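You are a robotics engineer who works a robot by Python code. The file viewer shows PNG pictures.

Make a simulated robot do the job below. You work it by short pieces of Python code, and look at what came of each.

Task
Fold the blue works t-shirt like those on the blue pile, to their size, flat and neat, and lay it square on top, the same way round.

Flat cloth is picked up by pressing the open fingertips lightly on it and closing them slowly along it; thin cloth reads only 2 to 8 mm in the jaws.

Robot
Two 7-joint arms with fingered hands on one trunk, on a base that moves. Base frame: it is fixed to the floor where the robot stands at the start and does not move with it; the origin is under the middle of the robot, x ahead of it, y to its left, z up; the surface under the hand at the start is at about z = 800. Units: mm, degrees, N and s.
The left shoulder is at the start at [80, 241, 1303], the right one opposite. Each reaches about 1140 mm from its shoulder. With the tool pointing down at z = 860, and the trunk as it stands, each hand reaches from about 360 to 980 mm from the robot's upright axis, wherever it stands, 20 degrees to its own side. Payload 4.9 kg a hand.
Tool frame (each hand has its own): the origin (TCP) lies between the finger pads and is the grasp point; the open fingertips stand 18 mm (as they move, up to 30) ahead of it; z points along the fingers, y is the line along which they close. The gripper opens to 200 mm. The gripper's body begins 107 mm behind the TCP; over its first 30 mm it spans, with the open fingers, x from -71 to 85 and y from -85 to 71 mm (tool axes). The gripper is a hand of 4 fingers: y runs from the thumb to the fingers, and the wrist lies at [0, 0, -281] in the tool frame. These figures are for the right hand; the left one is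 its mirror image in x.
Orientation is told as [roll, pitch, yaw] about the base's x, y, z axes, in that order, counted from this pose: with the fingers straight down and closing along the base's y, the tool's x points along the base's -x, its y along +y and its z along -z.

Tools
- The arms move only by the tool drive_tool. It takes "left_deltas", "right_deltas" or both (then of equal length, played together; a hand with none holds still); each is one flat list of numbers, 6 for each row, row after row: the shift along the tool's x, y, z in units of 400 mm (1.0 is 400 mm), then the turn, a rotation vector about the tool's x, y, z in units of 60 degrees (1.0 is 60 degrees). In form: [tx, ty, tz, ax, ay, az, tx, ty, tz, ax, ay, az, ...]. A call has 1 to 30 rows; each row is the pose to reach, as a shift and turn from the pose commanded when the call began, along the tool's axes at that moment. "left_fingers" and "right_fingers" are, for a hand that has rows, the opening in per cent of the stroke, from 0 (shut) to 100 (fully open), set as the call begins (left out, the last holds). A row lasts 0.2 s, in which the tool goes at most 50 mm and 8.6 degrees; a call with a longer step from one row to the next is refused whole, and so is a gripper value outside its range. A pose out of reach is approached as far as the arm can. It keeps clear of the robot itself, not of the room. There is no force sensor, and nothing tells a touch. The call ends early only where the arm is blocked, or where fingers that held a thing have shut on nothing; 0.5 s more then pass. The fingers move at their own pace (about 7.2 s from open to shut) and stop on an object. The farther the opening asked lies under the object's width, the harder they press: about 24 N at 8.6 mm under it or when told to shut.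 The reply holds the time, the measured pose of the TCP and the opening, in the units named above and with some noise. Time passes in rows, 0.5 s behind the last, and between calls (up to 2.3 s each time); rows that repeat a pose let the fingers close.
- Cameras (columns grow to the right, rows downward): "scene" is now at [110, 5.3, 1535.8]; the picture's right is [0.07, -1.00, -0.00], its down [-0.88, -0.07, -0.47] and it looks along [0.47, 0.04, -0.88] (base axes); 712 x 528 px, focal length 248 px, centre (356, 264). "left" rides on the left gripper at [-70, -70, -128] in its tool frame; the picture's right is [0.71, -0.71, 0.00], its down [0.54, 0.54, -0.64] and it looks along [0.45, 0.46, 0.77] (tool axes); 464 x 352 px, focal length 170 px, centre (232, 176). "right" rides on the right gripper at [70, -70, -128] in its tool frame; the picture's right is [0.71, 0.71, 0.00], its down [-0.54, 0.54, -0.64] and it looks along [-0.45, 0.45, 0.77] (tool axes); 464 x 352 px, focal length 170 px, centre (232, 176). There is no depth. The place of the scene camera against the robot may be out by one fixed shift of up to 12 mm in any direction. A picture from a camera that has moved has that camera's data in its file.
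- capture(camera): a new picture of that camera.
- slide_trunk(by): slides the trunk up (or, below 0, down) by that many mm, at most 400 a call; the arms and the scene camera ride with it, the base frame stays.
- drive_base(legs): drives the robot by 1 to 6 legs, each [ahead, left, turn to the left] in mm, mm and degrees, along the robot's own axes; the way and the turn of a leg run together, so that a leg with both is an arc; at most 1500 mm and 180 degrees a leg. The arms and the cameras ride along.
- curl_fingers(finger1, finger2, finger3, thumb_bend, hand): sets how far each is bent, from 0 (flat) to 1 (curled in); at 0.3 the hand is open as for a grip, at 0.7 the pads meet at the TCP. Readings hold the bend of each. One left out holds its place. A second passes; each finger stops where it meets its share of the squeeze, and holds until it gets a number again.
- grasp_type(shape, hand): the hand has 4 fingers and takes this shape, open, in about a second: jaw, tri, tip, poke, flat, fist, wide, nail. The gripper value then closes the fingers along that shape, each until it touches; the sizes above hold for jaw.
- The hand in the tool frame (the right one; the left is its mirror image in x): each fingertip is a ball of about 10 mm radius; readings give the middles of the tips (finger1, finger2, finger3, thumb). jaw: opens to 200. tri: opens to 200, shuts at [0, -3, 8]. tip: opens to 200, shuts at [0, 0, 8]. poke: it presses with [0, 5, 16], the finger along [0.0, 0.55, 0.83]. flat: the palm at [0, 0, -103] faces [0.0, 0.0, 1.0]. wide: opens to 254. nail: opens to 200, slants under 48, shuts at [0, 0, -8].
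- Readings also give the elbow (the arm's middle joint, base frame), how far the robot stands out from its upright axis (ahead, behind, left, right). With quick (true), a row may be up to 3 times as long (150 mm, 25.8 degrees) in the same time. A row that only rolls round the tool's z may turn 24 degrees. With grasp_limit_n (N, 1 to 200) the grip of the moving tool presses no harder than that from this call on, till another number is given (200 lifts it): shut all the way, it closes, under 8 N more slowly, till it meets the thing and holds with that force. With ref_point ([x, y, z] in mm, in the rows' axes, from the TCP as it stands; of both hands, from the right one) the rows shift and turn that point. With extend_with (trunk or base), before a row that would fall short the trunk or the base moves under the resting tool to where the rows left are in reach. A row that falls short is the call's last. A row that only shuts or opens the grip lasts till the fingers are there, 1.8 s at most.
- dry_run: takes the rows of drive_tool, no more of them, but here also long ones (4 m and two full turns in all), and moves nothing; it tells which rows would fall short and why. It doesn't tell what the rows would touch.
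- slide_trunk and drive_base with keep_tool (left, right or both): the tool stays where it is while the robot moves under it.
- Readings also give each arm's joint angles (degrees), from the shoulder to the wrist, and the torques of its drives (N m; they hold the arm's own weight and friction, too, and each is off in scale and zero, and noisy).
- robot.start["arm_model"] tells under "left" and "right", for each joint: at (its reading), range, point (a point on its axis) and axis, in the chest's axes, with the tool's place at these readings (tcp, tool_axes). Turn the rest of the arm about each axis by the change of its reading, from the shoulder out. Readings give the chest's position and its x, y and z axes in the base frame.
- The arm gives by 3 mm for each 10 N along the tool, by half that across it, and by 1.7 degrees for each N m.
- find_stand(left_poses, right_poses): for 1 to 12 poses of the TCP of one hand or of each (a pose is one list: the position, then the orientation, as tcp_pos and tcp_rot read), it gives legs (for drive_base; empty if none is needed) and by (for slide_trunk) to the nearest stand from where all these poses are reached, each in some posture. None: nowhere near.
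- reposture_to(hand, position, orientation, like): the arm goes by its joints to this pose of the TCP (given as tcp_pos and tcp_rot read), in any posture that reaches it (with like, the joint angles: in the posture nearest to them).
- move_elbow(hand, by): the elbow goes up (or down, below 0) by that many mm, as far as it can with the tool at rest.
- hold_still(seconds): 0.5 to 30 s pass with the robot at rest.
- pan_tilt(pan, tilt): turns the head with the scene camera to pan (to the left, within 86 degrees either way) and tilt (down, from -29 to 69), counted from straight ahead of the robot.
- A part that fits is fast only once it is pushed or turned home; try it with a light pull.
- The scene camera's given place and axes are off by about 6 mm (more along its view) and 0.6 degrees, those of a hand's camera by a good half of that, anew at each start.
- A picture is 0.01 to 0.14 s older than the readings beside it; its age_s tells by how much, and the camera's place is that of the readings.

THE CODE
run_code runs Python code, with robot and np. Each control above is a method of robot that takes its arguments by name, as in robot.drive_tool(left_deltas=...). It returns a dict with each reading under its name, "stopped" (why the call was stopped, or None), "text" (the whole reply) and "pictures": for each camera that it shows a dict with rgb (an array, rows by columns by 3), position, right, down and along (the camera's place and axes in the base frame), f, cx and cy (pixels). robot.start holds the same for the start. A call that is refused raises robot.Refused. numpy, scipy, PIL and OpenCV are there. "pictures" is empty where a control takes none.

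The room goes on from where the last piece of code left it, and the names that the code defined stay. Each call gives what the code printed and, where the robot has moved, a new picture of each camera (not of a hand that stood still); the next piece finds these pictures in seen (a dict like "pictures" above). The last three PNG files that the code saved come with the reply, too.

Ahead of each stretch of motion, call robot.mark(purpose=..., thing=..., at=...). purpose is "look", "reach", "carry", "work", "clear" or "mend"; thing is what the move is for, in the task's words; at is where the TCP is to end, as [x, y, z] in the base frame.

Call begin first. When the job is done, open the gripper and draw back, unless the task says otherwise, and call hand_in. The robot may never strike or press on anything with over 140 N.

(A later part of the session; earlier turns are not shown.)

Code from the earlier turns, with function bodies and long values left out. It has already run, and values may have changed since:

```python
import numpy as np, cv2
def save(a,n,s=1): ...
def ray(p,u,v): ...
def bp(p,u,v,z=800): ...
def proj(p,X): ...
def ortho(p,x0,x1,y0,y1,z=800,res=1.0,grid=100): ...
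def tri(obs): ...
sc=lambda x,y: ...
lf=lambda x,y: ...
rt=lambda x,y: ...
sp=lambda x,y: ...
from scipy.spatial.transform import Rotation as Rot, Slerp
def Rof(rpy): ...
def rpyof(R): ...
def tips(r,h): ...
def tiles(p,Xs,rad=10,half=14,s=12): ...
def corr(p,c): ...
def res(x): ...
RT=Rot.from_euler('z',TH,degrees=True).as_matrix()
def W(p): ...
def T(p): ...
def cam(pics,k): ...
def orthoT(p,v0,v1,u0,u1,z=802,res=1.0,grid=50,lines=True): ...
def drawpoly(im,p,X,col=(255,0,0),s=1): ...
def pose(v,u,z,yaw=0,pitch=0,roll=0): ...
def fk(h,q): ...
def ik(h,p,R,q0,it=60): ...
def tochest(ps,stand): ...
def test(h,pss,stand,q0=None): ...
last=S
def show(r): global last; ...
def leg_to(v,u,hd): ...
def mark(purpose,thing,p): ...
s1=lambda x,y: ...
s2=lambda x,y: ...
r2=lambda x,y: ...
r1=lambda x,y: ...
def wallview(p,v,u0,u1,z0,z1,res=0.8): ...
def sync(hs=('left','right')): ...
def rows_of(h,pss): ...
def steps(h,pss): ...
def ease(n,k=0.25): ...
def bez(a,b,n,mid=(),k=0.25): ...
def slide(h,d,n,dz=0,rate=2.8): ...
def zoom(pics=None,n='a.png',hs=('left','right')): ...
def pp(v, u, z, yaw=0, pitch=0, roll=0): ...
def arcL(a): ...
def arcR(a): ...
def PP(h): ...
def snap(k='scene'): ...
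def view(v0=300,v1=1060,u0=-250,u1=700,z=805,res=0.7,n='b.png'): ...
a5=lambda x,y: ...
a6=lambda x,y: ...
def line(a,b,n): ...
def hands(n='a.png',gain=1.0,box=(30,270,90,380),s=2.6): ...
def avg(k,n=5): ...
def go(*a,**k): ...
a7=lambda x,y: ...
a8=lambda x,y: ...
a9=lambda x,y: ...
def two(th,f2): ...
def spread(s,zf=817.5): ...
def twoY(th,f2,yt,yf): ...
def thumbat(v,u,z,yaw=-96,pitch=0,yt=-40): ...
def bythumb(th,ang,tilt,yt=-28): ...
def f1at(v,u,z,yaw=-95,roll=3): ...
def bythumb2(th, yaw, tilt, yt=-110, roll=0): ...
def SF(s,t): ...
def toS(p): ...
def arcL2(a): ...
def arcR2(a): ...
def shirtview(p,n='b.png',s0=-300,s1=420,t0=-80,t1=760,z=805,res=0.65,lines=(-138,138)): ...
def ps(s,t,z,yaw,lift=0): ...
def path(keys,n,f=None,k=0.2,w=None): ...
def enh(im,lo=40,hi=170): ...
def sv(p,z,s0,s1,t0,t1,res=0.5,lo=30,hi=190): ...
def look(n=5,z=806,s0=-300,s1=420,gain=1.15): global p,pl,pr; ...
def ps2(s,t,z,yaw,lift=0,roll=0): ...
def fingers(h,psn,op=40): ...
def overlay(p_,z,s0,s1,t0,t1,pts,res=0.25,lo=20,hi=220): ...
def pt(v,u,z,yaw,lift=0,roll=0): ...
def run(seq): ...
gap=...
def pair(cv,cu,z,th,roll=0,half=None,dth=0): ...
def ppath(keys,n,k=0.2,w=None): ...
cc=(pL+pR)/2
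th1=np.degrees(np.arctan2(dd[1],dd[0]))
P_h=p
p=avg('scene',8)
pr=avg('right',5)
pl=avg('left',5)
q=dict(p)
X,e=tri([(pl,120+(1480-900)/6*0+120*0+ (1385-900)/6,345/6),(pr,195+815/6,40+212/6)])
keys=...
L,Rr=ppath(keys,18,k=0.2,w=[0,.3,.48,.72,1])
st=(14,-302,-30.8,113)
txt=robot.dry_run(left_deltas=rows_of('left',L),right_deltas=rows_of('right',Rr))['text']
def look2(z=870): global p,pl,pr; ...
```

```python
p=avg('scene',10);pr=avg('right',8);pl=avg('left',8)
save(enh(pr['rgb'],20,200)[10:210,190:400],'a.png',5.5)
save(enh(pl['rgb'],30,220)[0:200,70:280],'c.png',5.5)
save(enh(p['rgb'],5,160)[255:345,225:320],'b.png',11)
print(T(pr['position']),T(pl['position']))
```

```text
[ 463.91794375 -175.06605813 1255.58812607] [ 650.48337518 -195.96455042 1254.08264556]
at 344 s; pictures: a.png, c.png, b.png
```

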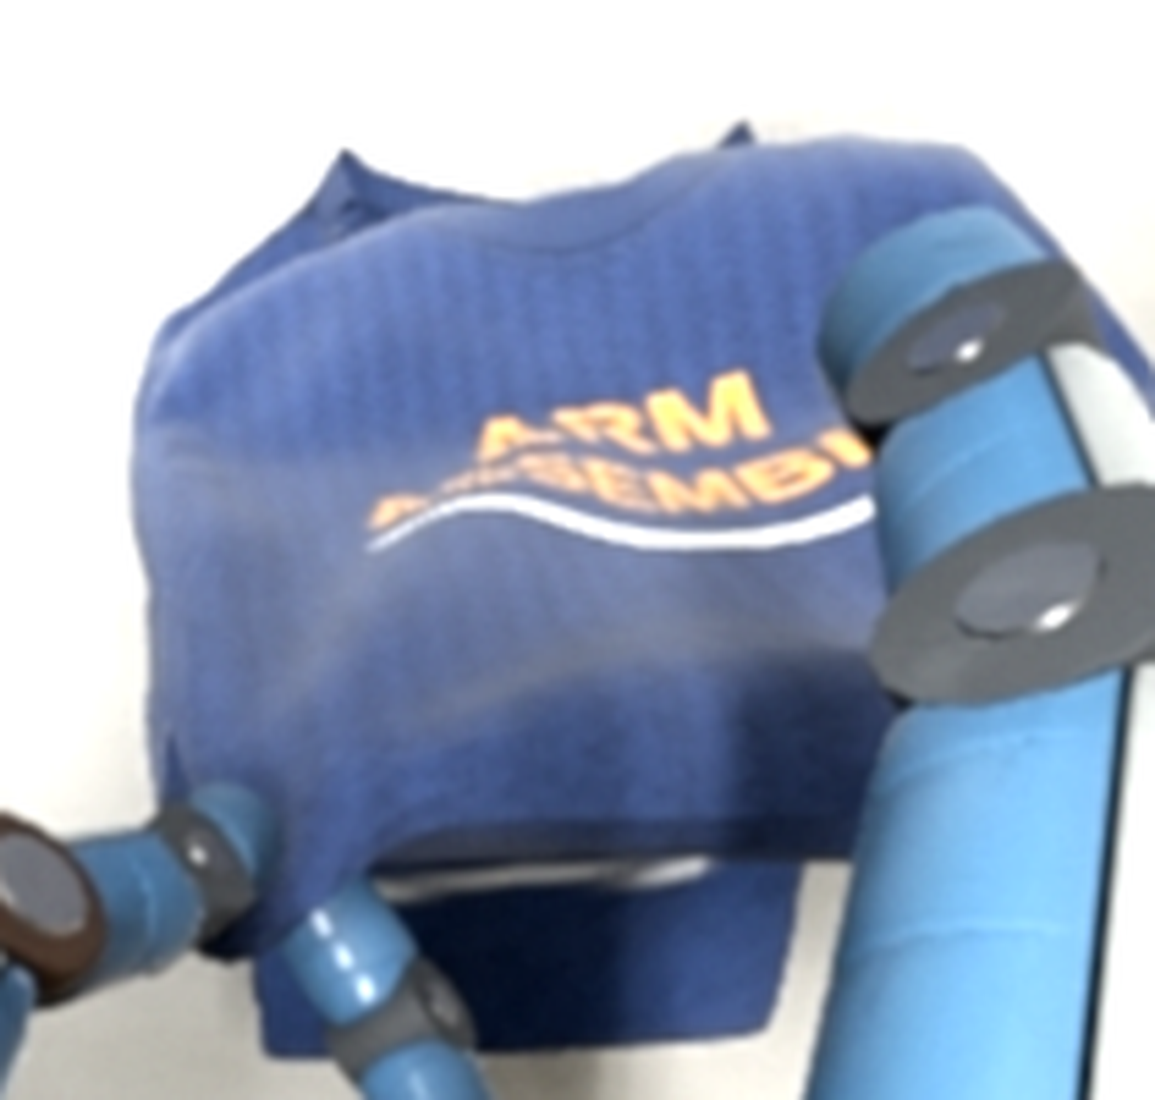

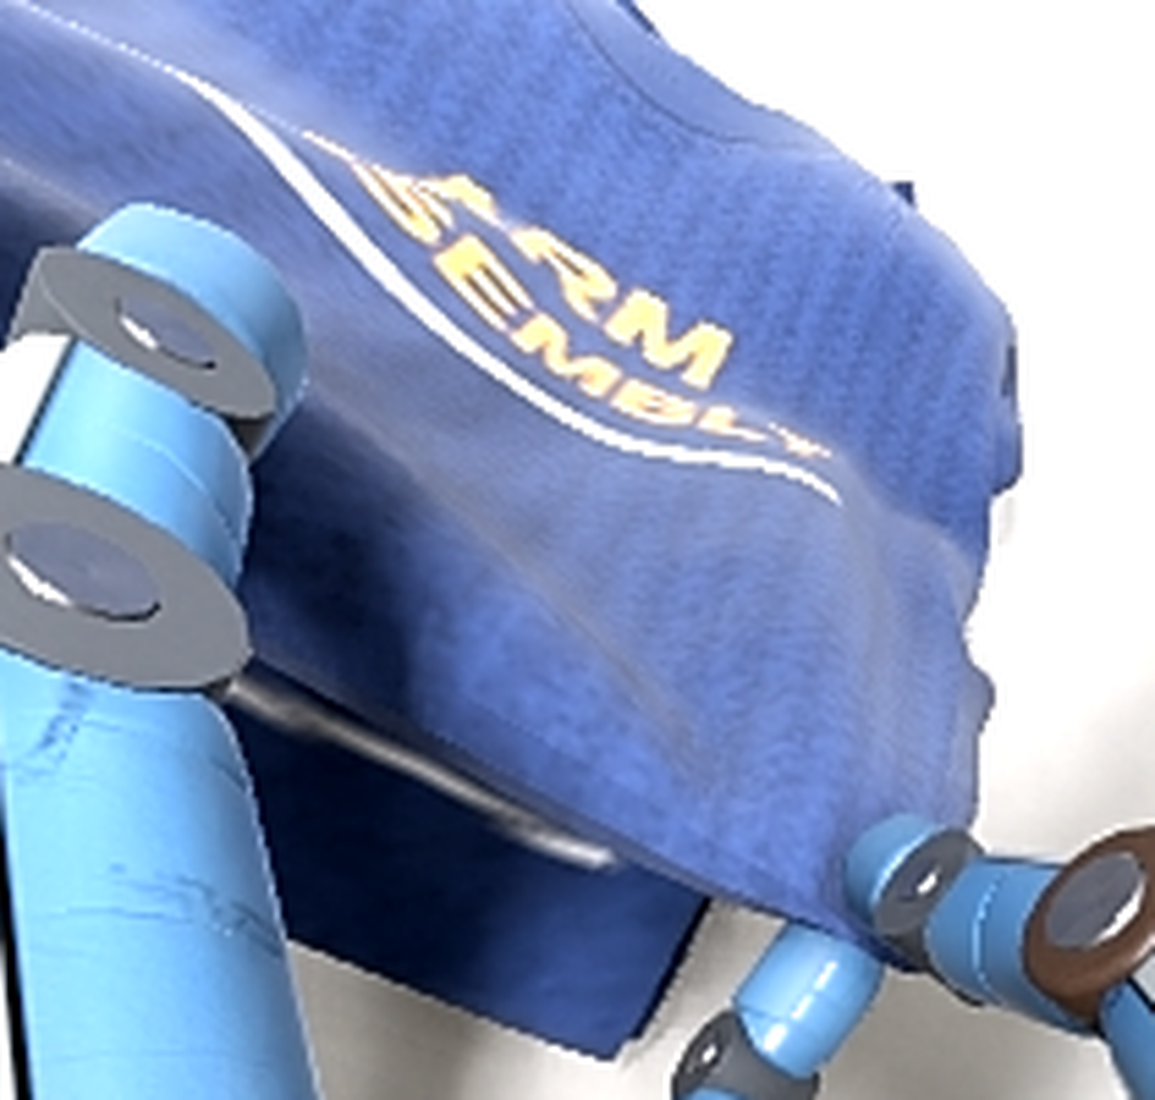

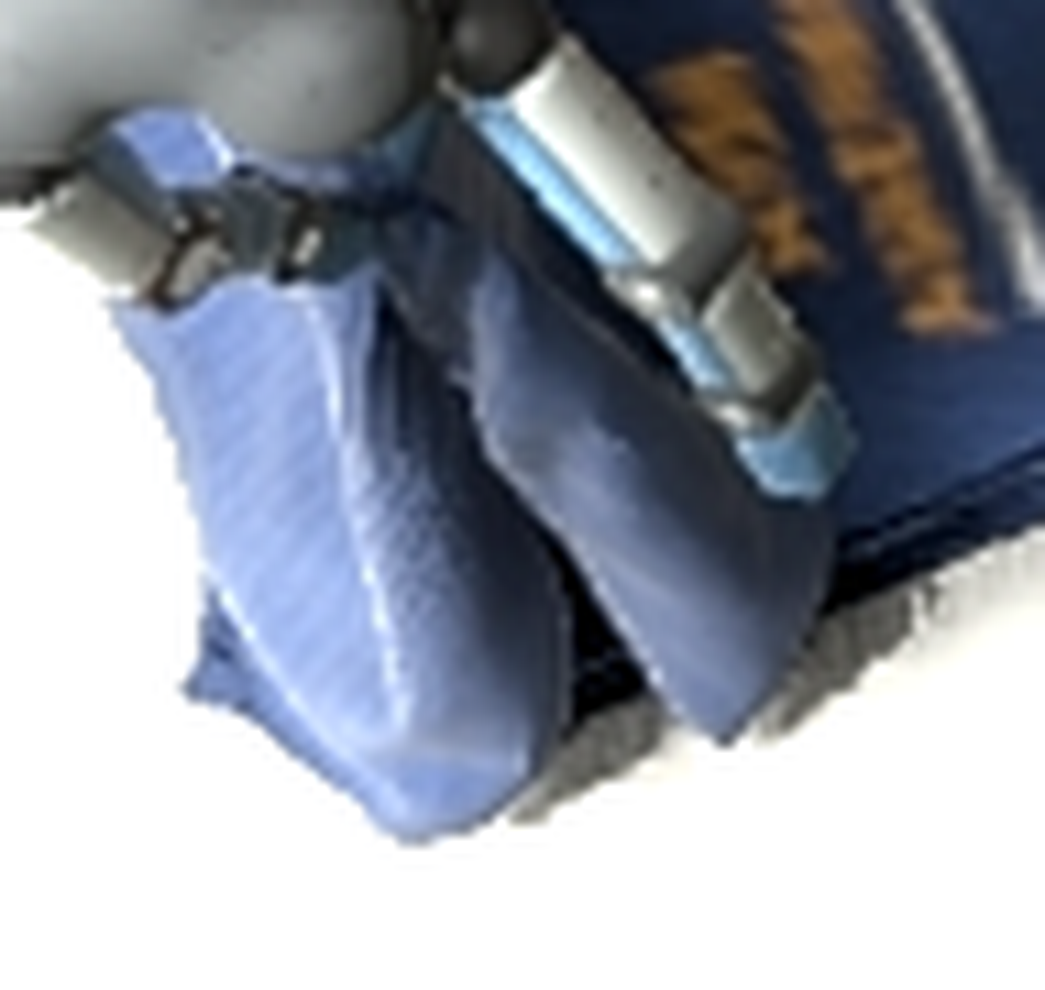

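```python
def camat(p_,frm,to):
    # move a scene picture's pose from one stand (v,u,heading) to another
    q=dict(p_);Rz=Rot.from_euler('z',to[2]-frm[2],degrees=True).as_matrix()
    q['position']=W([to[0],to[1],0])+Rz@(np.array(p_['position'])-W([frm[0],frm[1],0]))
    for k_ in ('right','down','along'):q[k_]=Rz@np.array(p_[k_])
    return q
pf_=camat(P_h,(14,-302,-30.8),(-19,18,-0.2))
th=np.radians(-36);d=np.array([np.cos(th),np.sin(th),0]);n=np.array([np.sin(th),-np.cos(th),0]);c=np.array([512,405,1205.])
def onplane(px,py,off):
    o=T(pf_['position']);r_=RT.T@ray(pf_,px,py);k_=((c+off*n-o)@n)/(r_@n);X=o+k_*r_-c;return (round(X@d),round(X[2]))
for nm,(x,y) in dict(Rsh=(812,462),Rtip=(778,537),Ltip=(662,637),Lsh=(585,657),Redge_mid=(745,335),Ledge_mid=(455,540),lineL=(533,525),lineR=(708,385),hemL=(528,638)).items():
    print(nm,[onplane(60+x/3.5,100+y/3.5,off) for off in (-30,0,20,37,50)])
```

```text
Rsh [(171, -382), (157, -339), (147, -311), (138, -286), (132, -268)]
Rtip [(94, -453), (83, -406), (76, -376), (70, -349), (65, -329)]
Ltip [(-80, -450), (-82, -404), (-83, -373), (-84, -347), (-85, -327)]
Lsh [(-148, -384), (-146, -341), (-145, -313), (-144, -288), (-144, -270)]
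Redge_mid [(154, -161), (140, -130), (131, -109), (123, -92), (117, -78)]
Ledge_mid [(-145, -151), (-143, -120), (-142, -99), (-141, -82), (-141, -69)]
lineL [(-95, -190), (-96, -157), (-97, -135), (-97, -117), (-98, -102)]
lineR [(101, -184), (89, -151), (82, -129), (76, -111), (71, -97)]
hemL [(-168, -302), (-165, -264), (-163, -238), (-162, -216), (-161, -199)]
at 344 s; pictures: none, as the robot has not moved
```

```python
mark('mend','folded blue works t-shirt',[578,-30,1210])
keys=[[578,-255,1106,-181,-10],[578,-215,1190,-181,-5],[578,-130,1245,-181,0],[578,-30,1225,-181,0]]
L,Rr=ppath(keys,18,k=0.3)
print(steps('left',L),steps('right',Rr))
test('left',L[-1:],st,last['left_joint angles']);test('right',Rr[-1:],st,last['right_joint angles'])
txt=robot.dry_run(left_deltas=rows_of('left',L),right_deltas=rows_of('right',Rr))['text'];print(txt[:200])
if txt.startswith('every row'):
    r=go(L,Rr)
```

```text
(np.float64(24.7), np.float64(1.4)) (np.float64(24.7), np.float64(1.4))
l [ 700.  -32. 1233.] [ 98.  93. -79. 118.  98. -98. -53.] 0.0 0.0 elbow [ 49. 688.  34.]
r [ 456.  -28. 1233.] [ -41.  107. -100.   77.  109.  -84.  136.] 0.0 0.0 elbow [372.  72. 124.]
every row is in reach
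left fingertips at the last pose, as now bent (base frame): [[545.0, -224.0, 1227.0], [628.0, -310.0, 1227.0], [729.0, -362.0, 1226.0], [638.0, -291.0, 1226.0]]
right fingertips 
t 348.2 stopped None base [  14. -302.] -30.8 chest z 1415.6
  left [ 699.6  -29.7 1232.3] [-1.000e-01 -2.000e-01  1.656e+02] w 7.4 q [99, 94, -79, 118, 98, -98, -53]
  right [ 455.9  -26.3 1232.4] [ 1.000e-01 -2.000e-01 -1.415e+02] w 3.0 q [-40, 105, -97, 77, 106, -87, 137]
   left err [-0.4  2.4 -0.7] tips [2.3, 19.3, 5.5] [0.1, -2.1, 7.2] tau [-1.04, 28.88, 17.68, 2.93, -0.17, -0.25, -0.39]
   right err [-0.1  1.5 -0.6] tips [2.8, 18.7, 8.0] [-0.4, -2.8, 6.4] tau [-0.23, 33.47, 16.01, -5.35, -0.04, 0.17, -0.01]
at 348 s; pictures: scene, right, left
```

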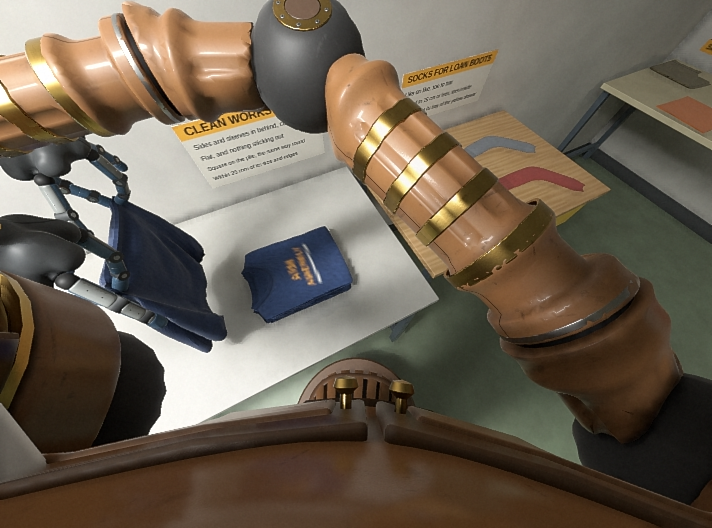

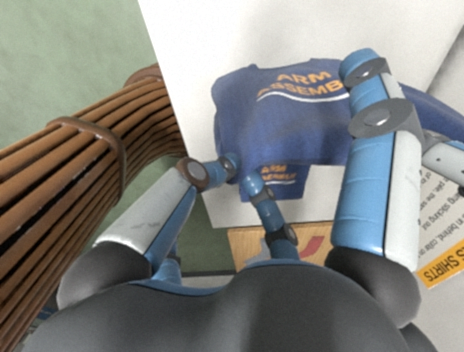

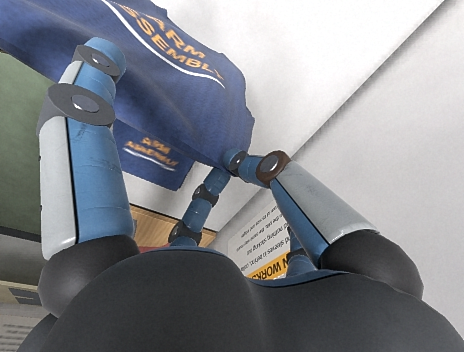

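```python
p=avg('scene',8);pr=avg('right',5);pl=avg('left',5)
save(enh(p['rgb'],5,170)[170:380,100:330],'b.png',5.5)
save(np.hstack([pl['rgb'],pr['rgb']]),'a.png',2)
print(T(p['position']),T(pr['position']),T(pl['position']))
```

```text
[ 114.02975748 -350.19787217 1651.46551335] [ 464.50757942   75.09612114 1358.27343838] [ 650.96548878   53.45834024 1360.58371649]
at 350 s; pictures: b.png, a.png
```

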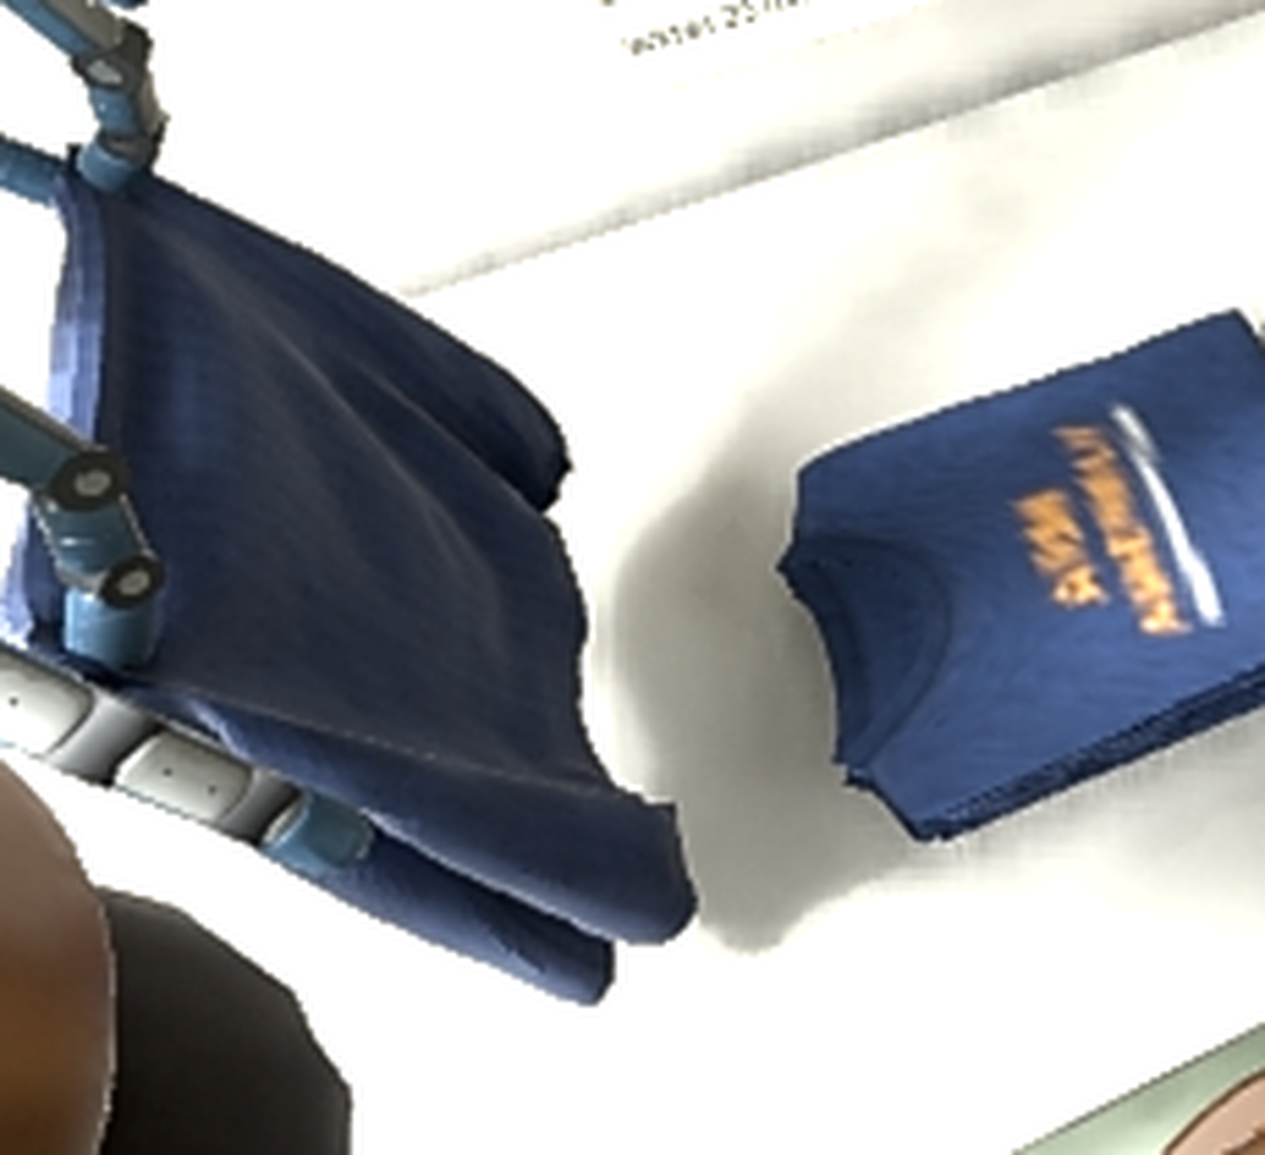

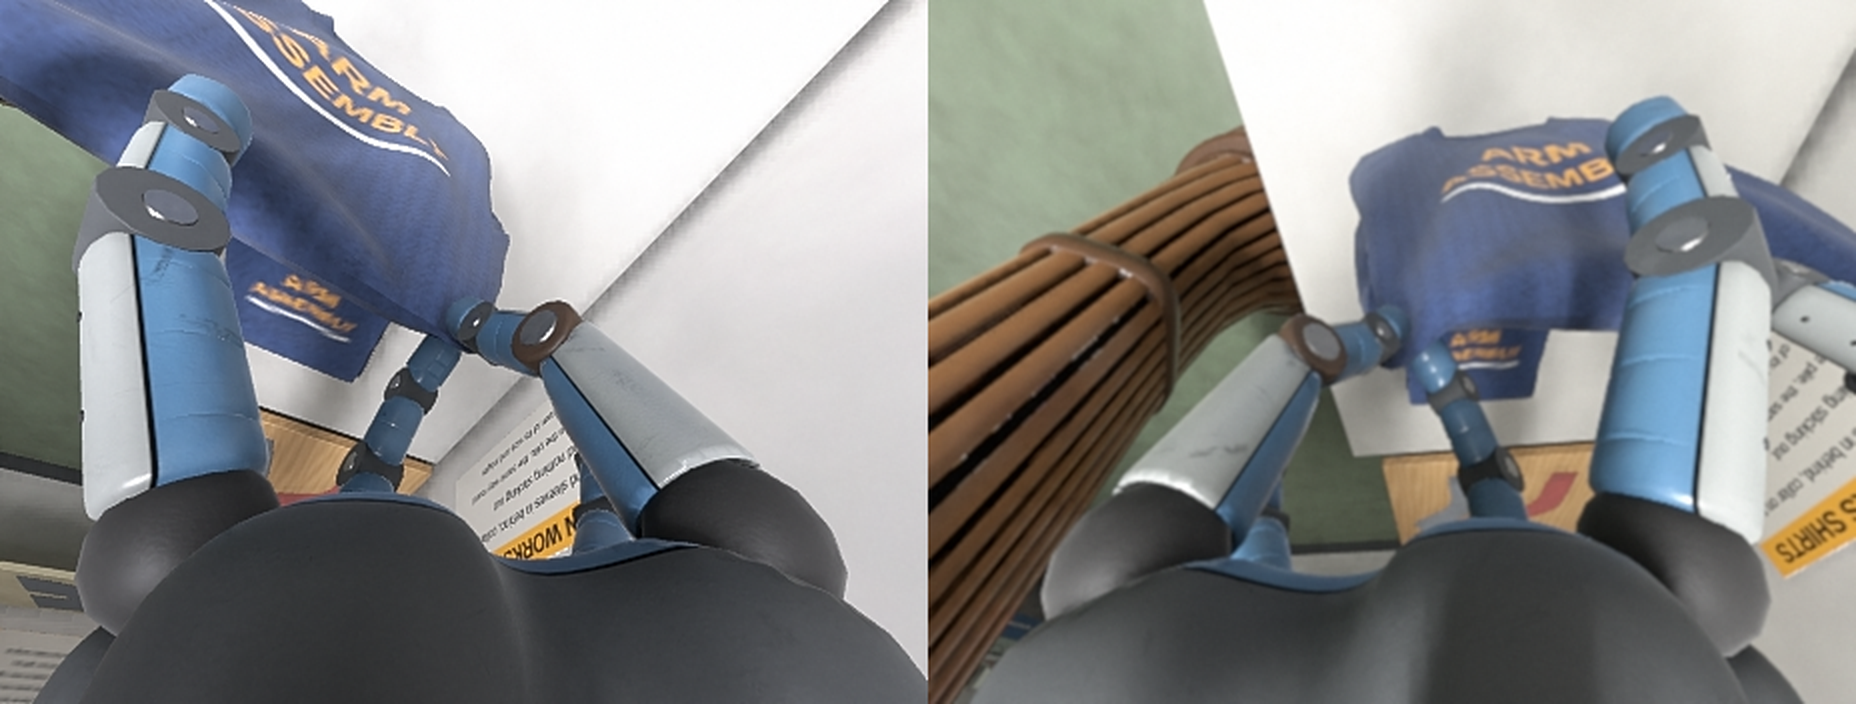

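```python
show(last)
look2(850)
```

```text
t 348.2 stopped None base [  14. -302.] -30.8 chest z 1415.6
  left [ 699.6  -29.7 1232.3] [-1.000e-01 -2.000e-01  1.656e+02] w 7.4 q [99, 94, -79, 118, 98, -98, -53]
  right [ 455.9  -26.3 1232.4] [ 1.000e-01 -2.000e-01 -1.415e+02] w 3.0 q [-40, 105, -97, 77, 106, -87, 137]
at 350 s; pictures: b.png, c.png, a.png
```

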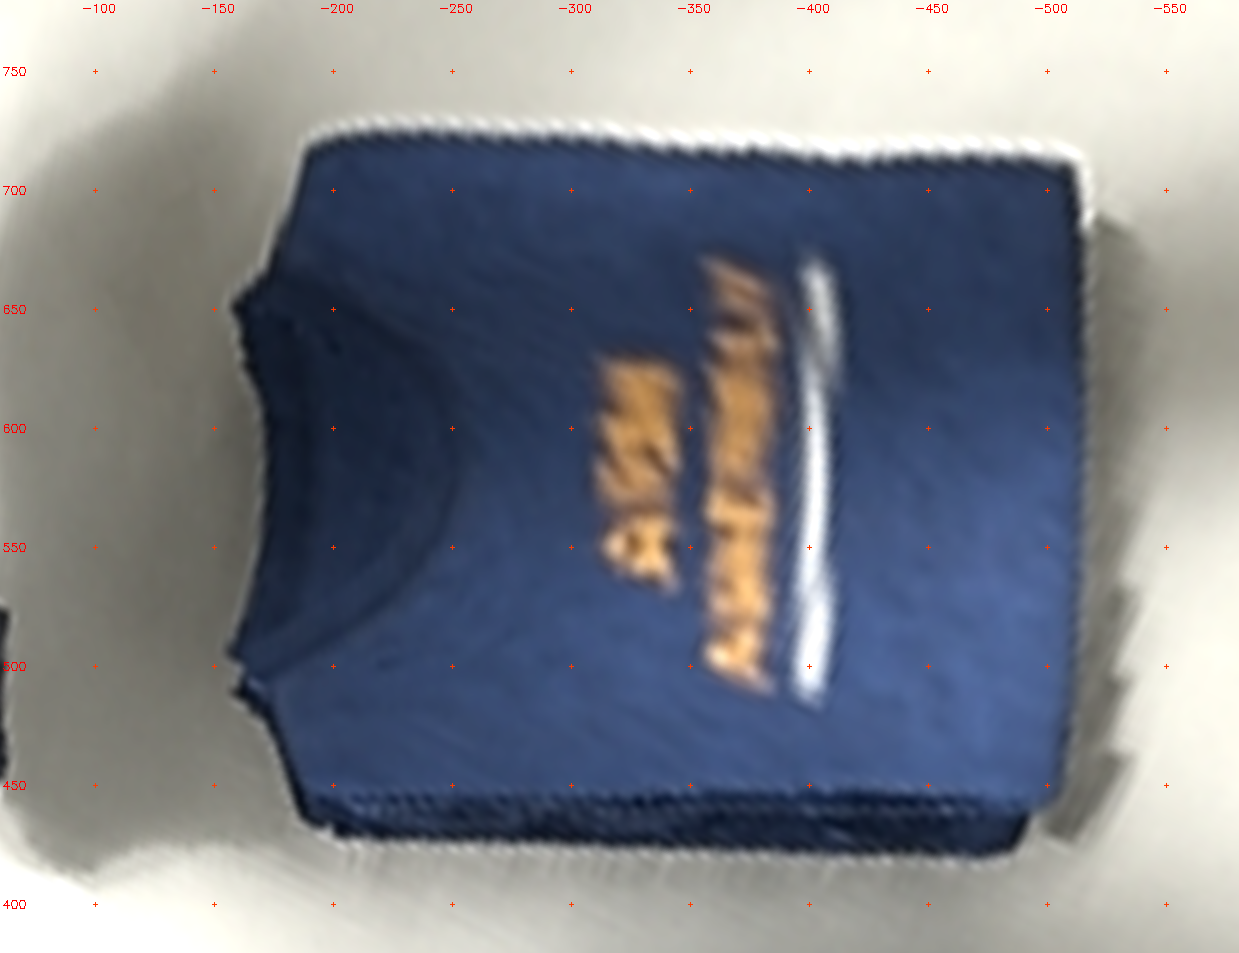

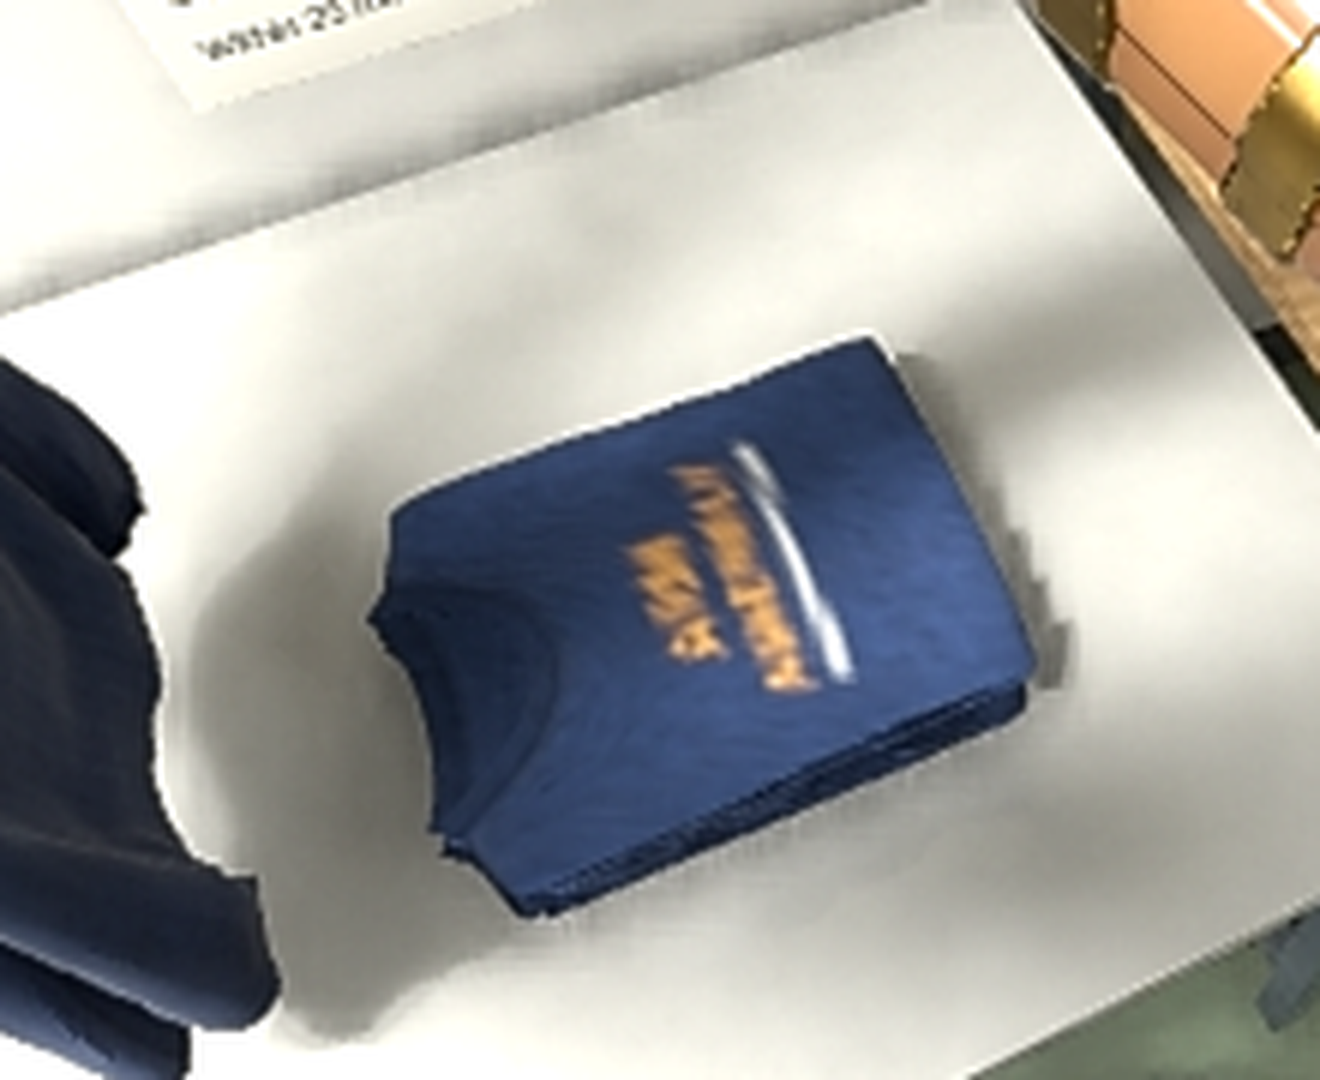

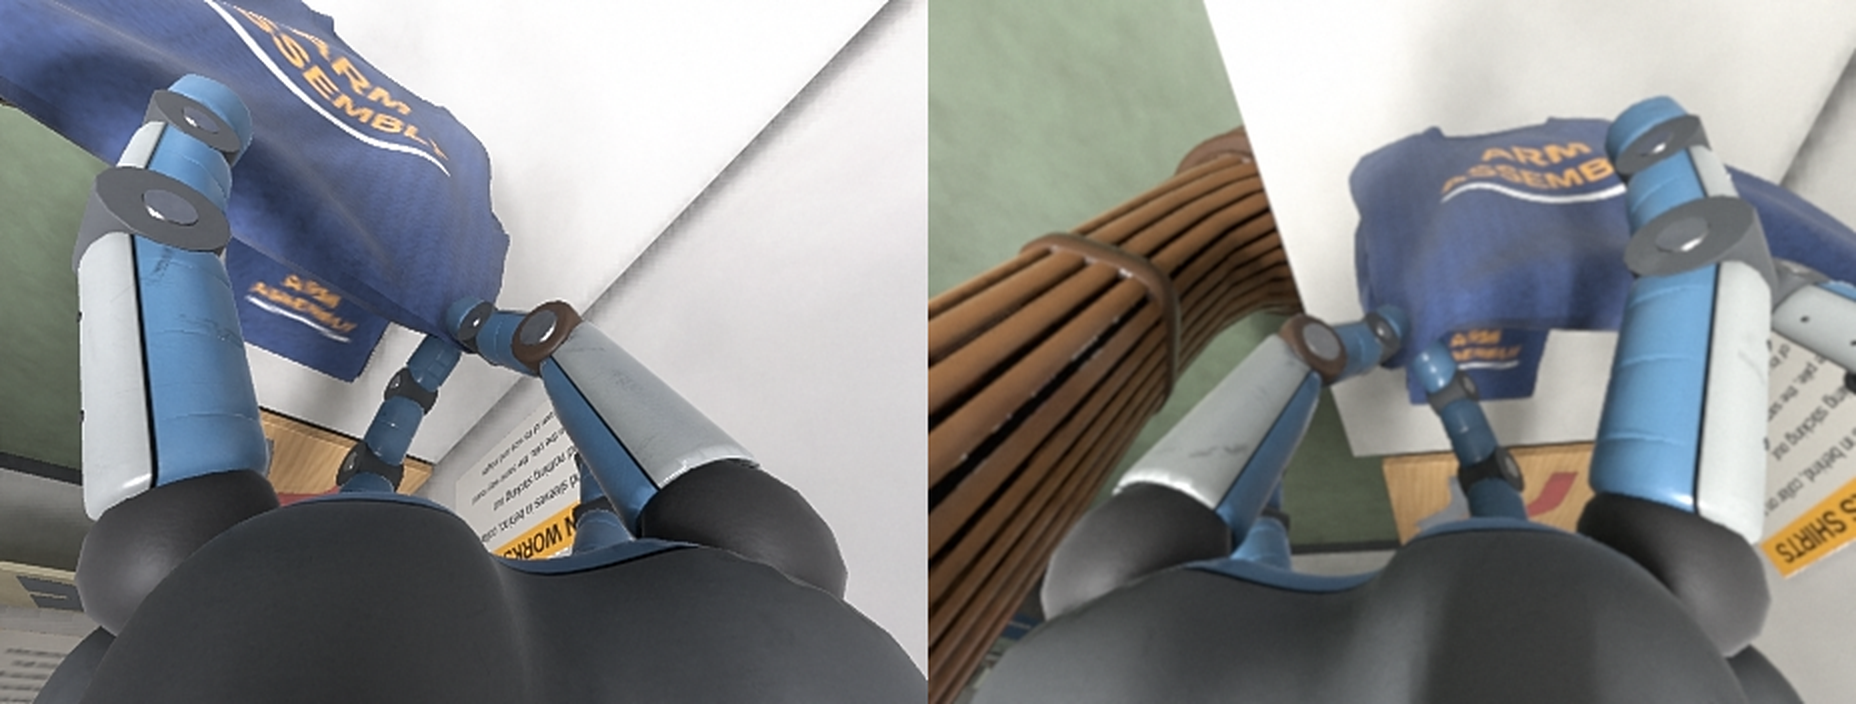

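```python
def side(name='c.png',box=(60,130,400,400),s=4):
    q=enh(p['rgb'],5,200);x0,y0,x1,y1=box
    save(q[y0:y1,x0:x1],name,s)
save(p['rgb'],'b.png',2);side()
print(T(p['position']),p['along'])
```

```text
[ 114.02975748 -350.19787217 1651.46551335] [ 0.31232711 -0.35838985 -0.87977752]
at 350 s; pictures: b.png, c.png
```

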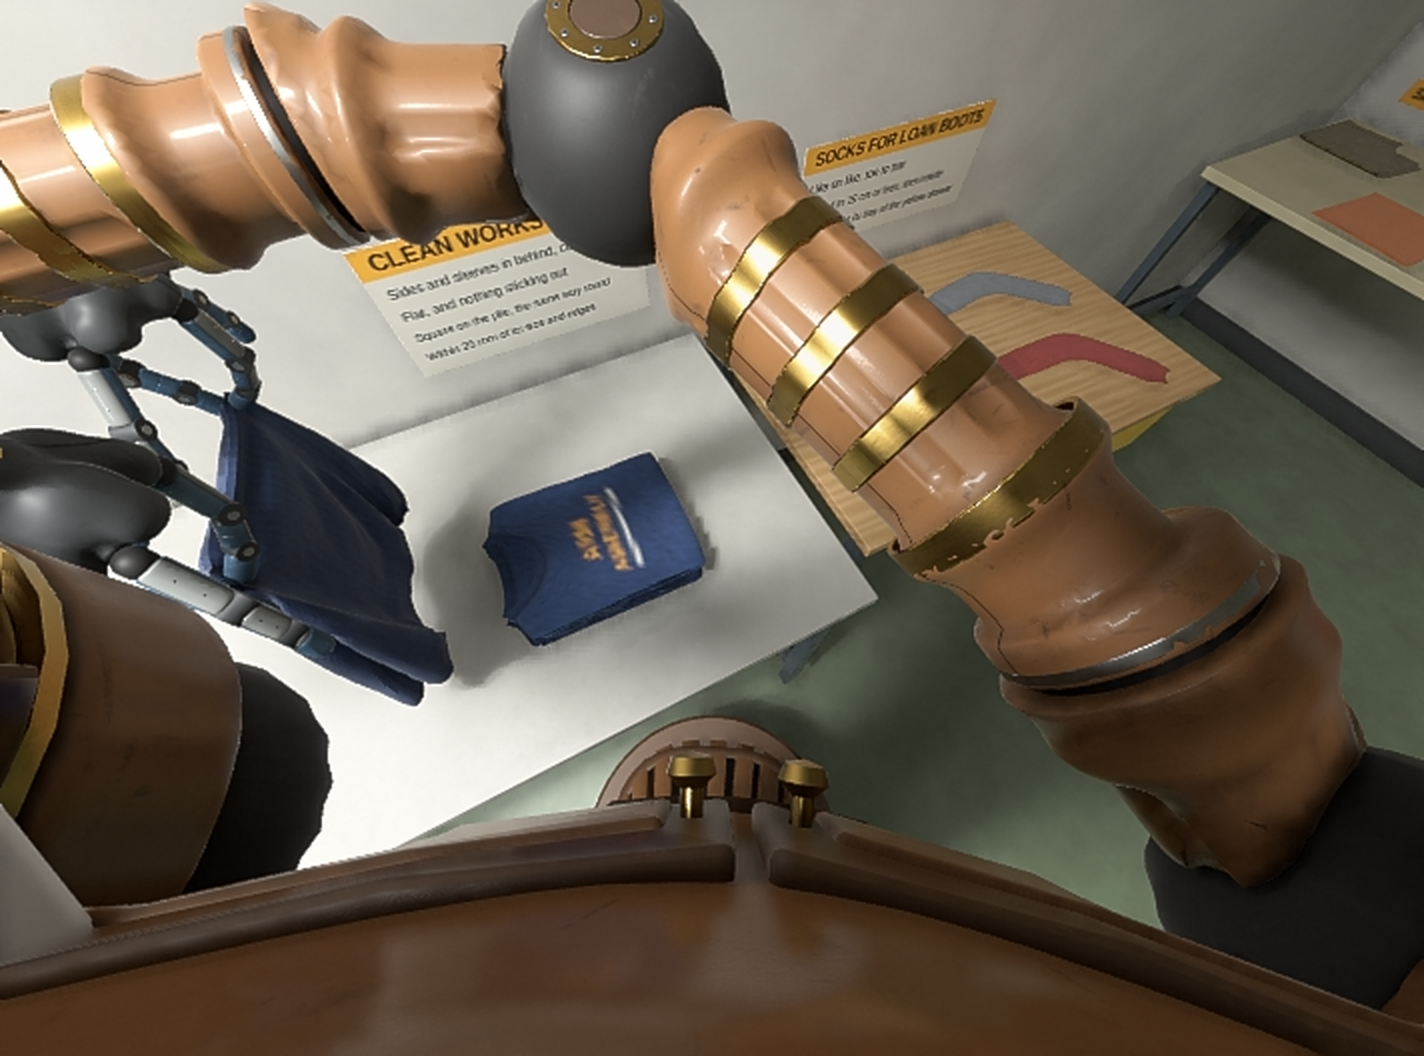

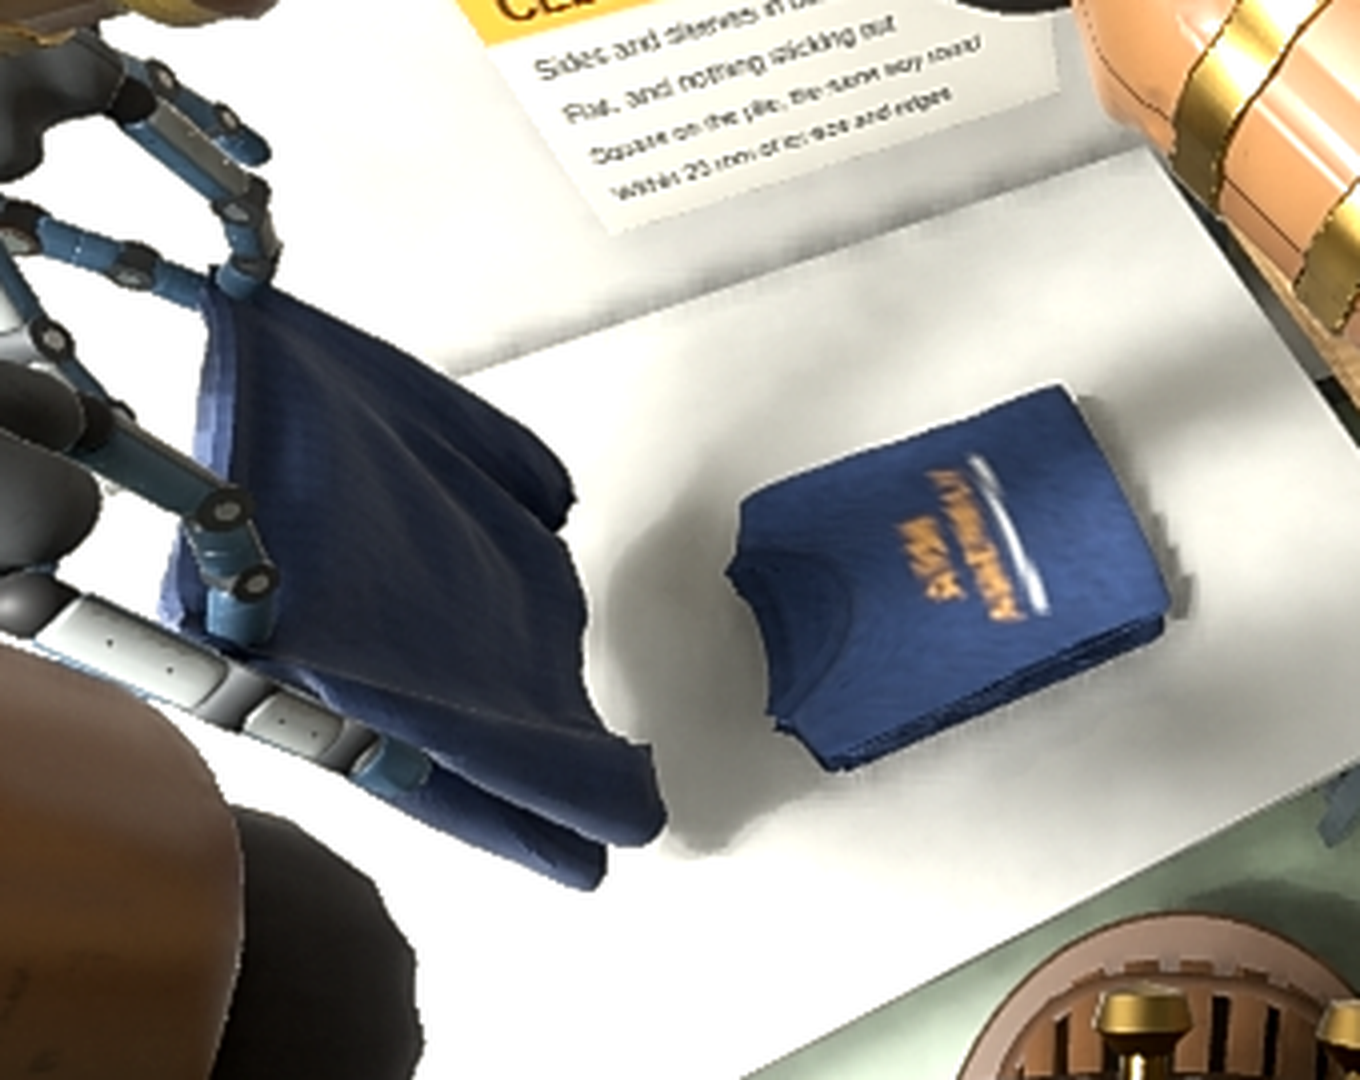

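```python
keys=[[578,-30,1225,-181,0],[578,-75,1172,-181,-2],[578,-125,1137,-181,-5],[578,-200,1128,-181,-8],[578,-275,1118,-181,-11]]
L,Rr=ppath(keys,22,k=0.2,w=[0,.25,.47,.73,1])
go(L,Rr,dry=True)
print(min(gap(a,b,0) for a,b in zip(L,Rr)) if True else '')
```

```text
[(np.float64(16.4), np.float64(0.8)), (np.float64(16.4), np.float64(0.8))]
every row is in reach
left fingertips at the last pose, as now bent (base frame): [[452.0, -452.0, 1125.0], [535.0, -537.0, 1116.0], [636.0, -588.0, 1114.0], [545.0, -518.0, 1119.0]]
right fingertips at the last pose, as now bent (base frame): [[431.0, -393.0, 1134.0], [328.0, -440.0, 1115.0], [209.0, -455.0, 1105.0], [319.0, -421.0, 1119.0]]
50.0
at 350 s; pictures: scene
```

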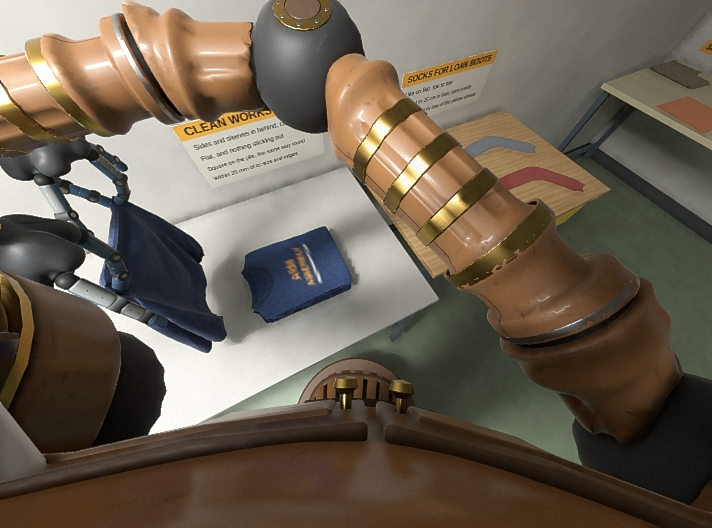

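```python
keys=[[578,-30,1225,-181,0],[578,-75,1172,-181,-2],[578,-125,1139,-181,-5],[578,-190,1131,-181,-8],[578,-255,1124,-181,-11]]
L,Rr=ppath(keys,22,k=0.2,w=[0,.26,.49,.745,1])
mark('carry','blue works t-shirt',[578,-255,1124])
r=go(L,Rr)
look2(850);side()
```

```text
t 354.5 stopped None base [  14. -302.] -30.8 chest z 1416.6
  left [ 700.  -256.7 1131.6] [-10.8  -2.5 166. ] w 7.4 q [66, 92, -92, 117, 89, -98, -23]
  right [ 456.2 -252.9 1131.4] [  -8.3    6.6 -141.9] w 3.0 q [-5, 100, -98, 112, 97, -68, 136]
   left err [ 0.   2.  -0.3] tips [2.3, 19.3, 5.5] [0.1, -2.1, 7.2] tau [0.06, 28.21, 16.87, 3.26, -0.28, -0.78, -0.34]
   right err [ 0.2  1.5 -0.5] tips [2.1, 18.5, 8.3] [-0.4, -2.8, 6.4] tau [0.58, 28.04, 16.15, -2.6, 0.14, 0.4, -0.07]
at 355 s; pictures: scene, right, left, b.png, a.png, c.png
```

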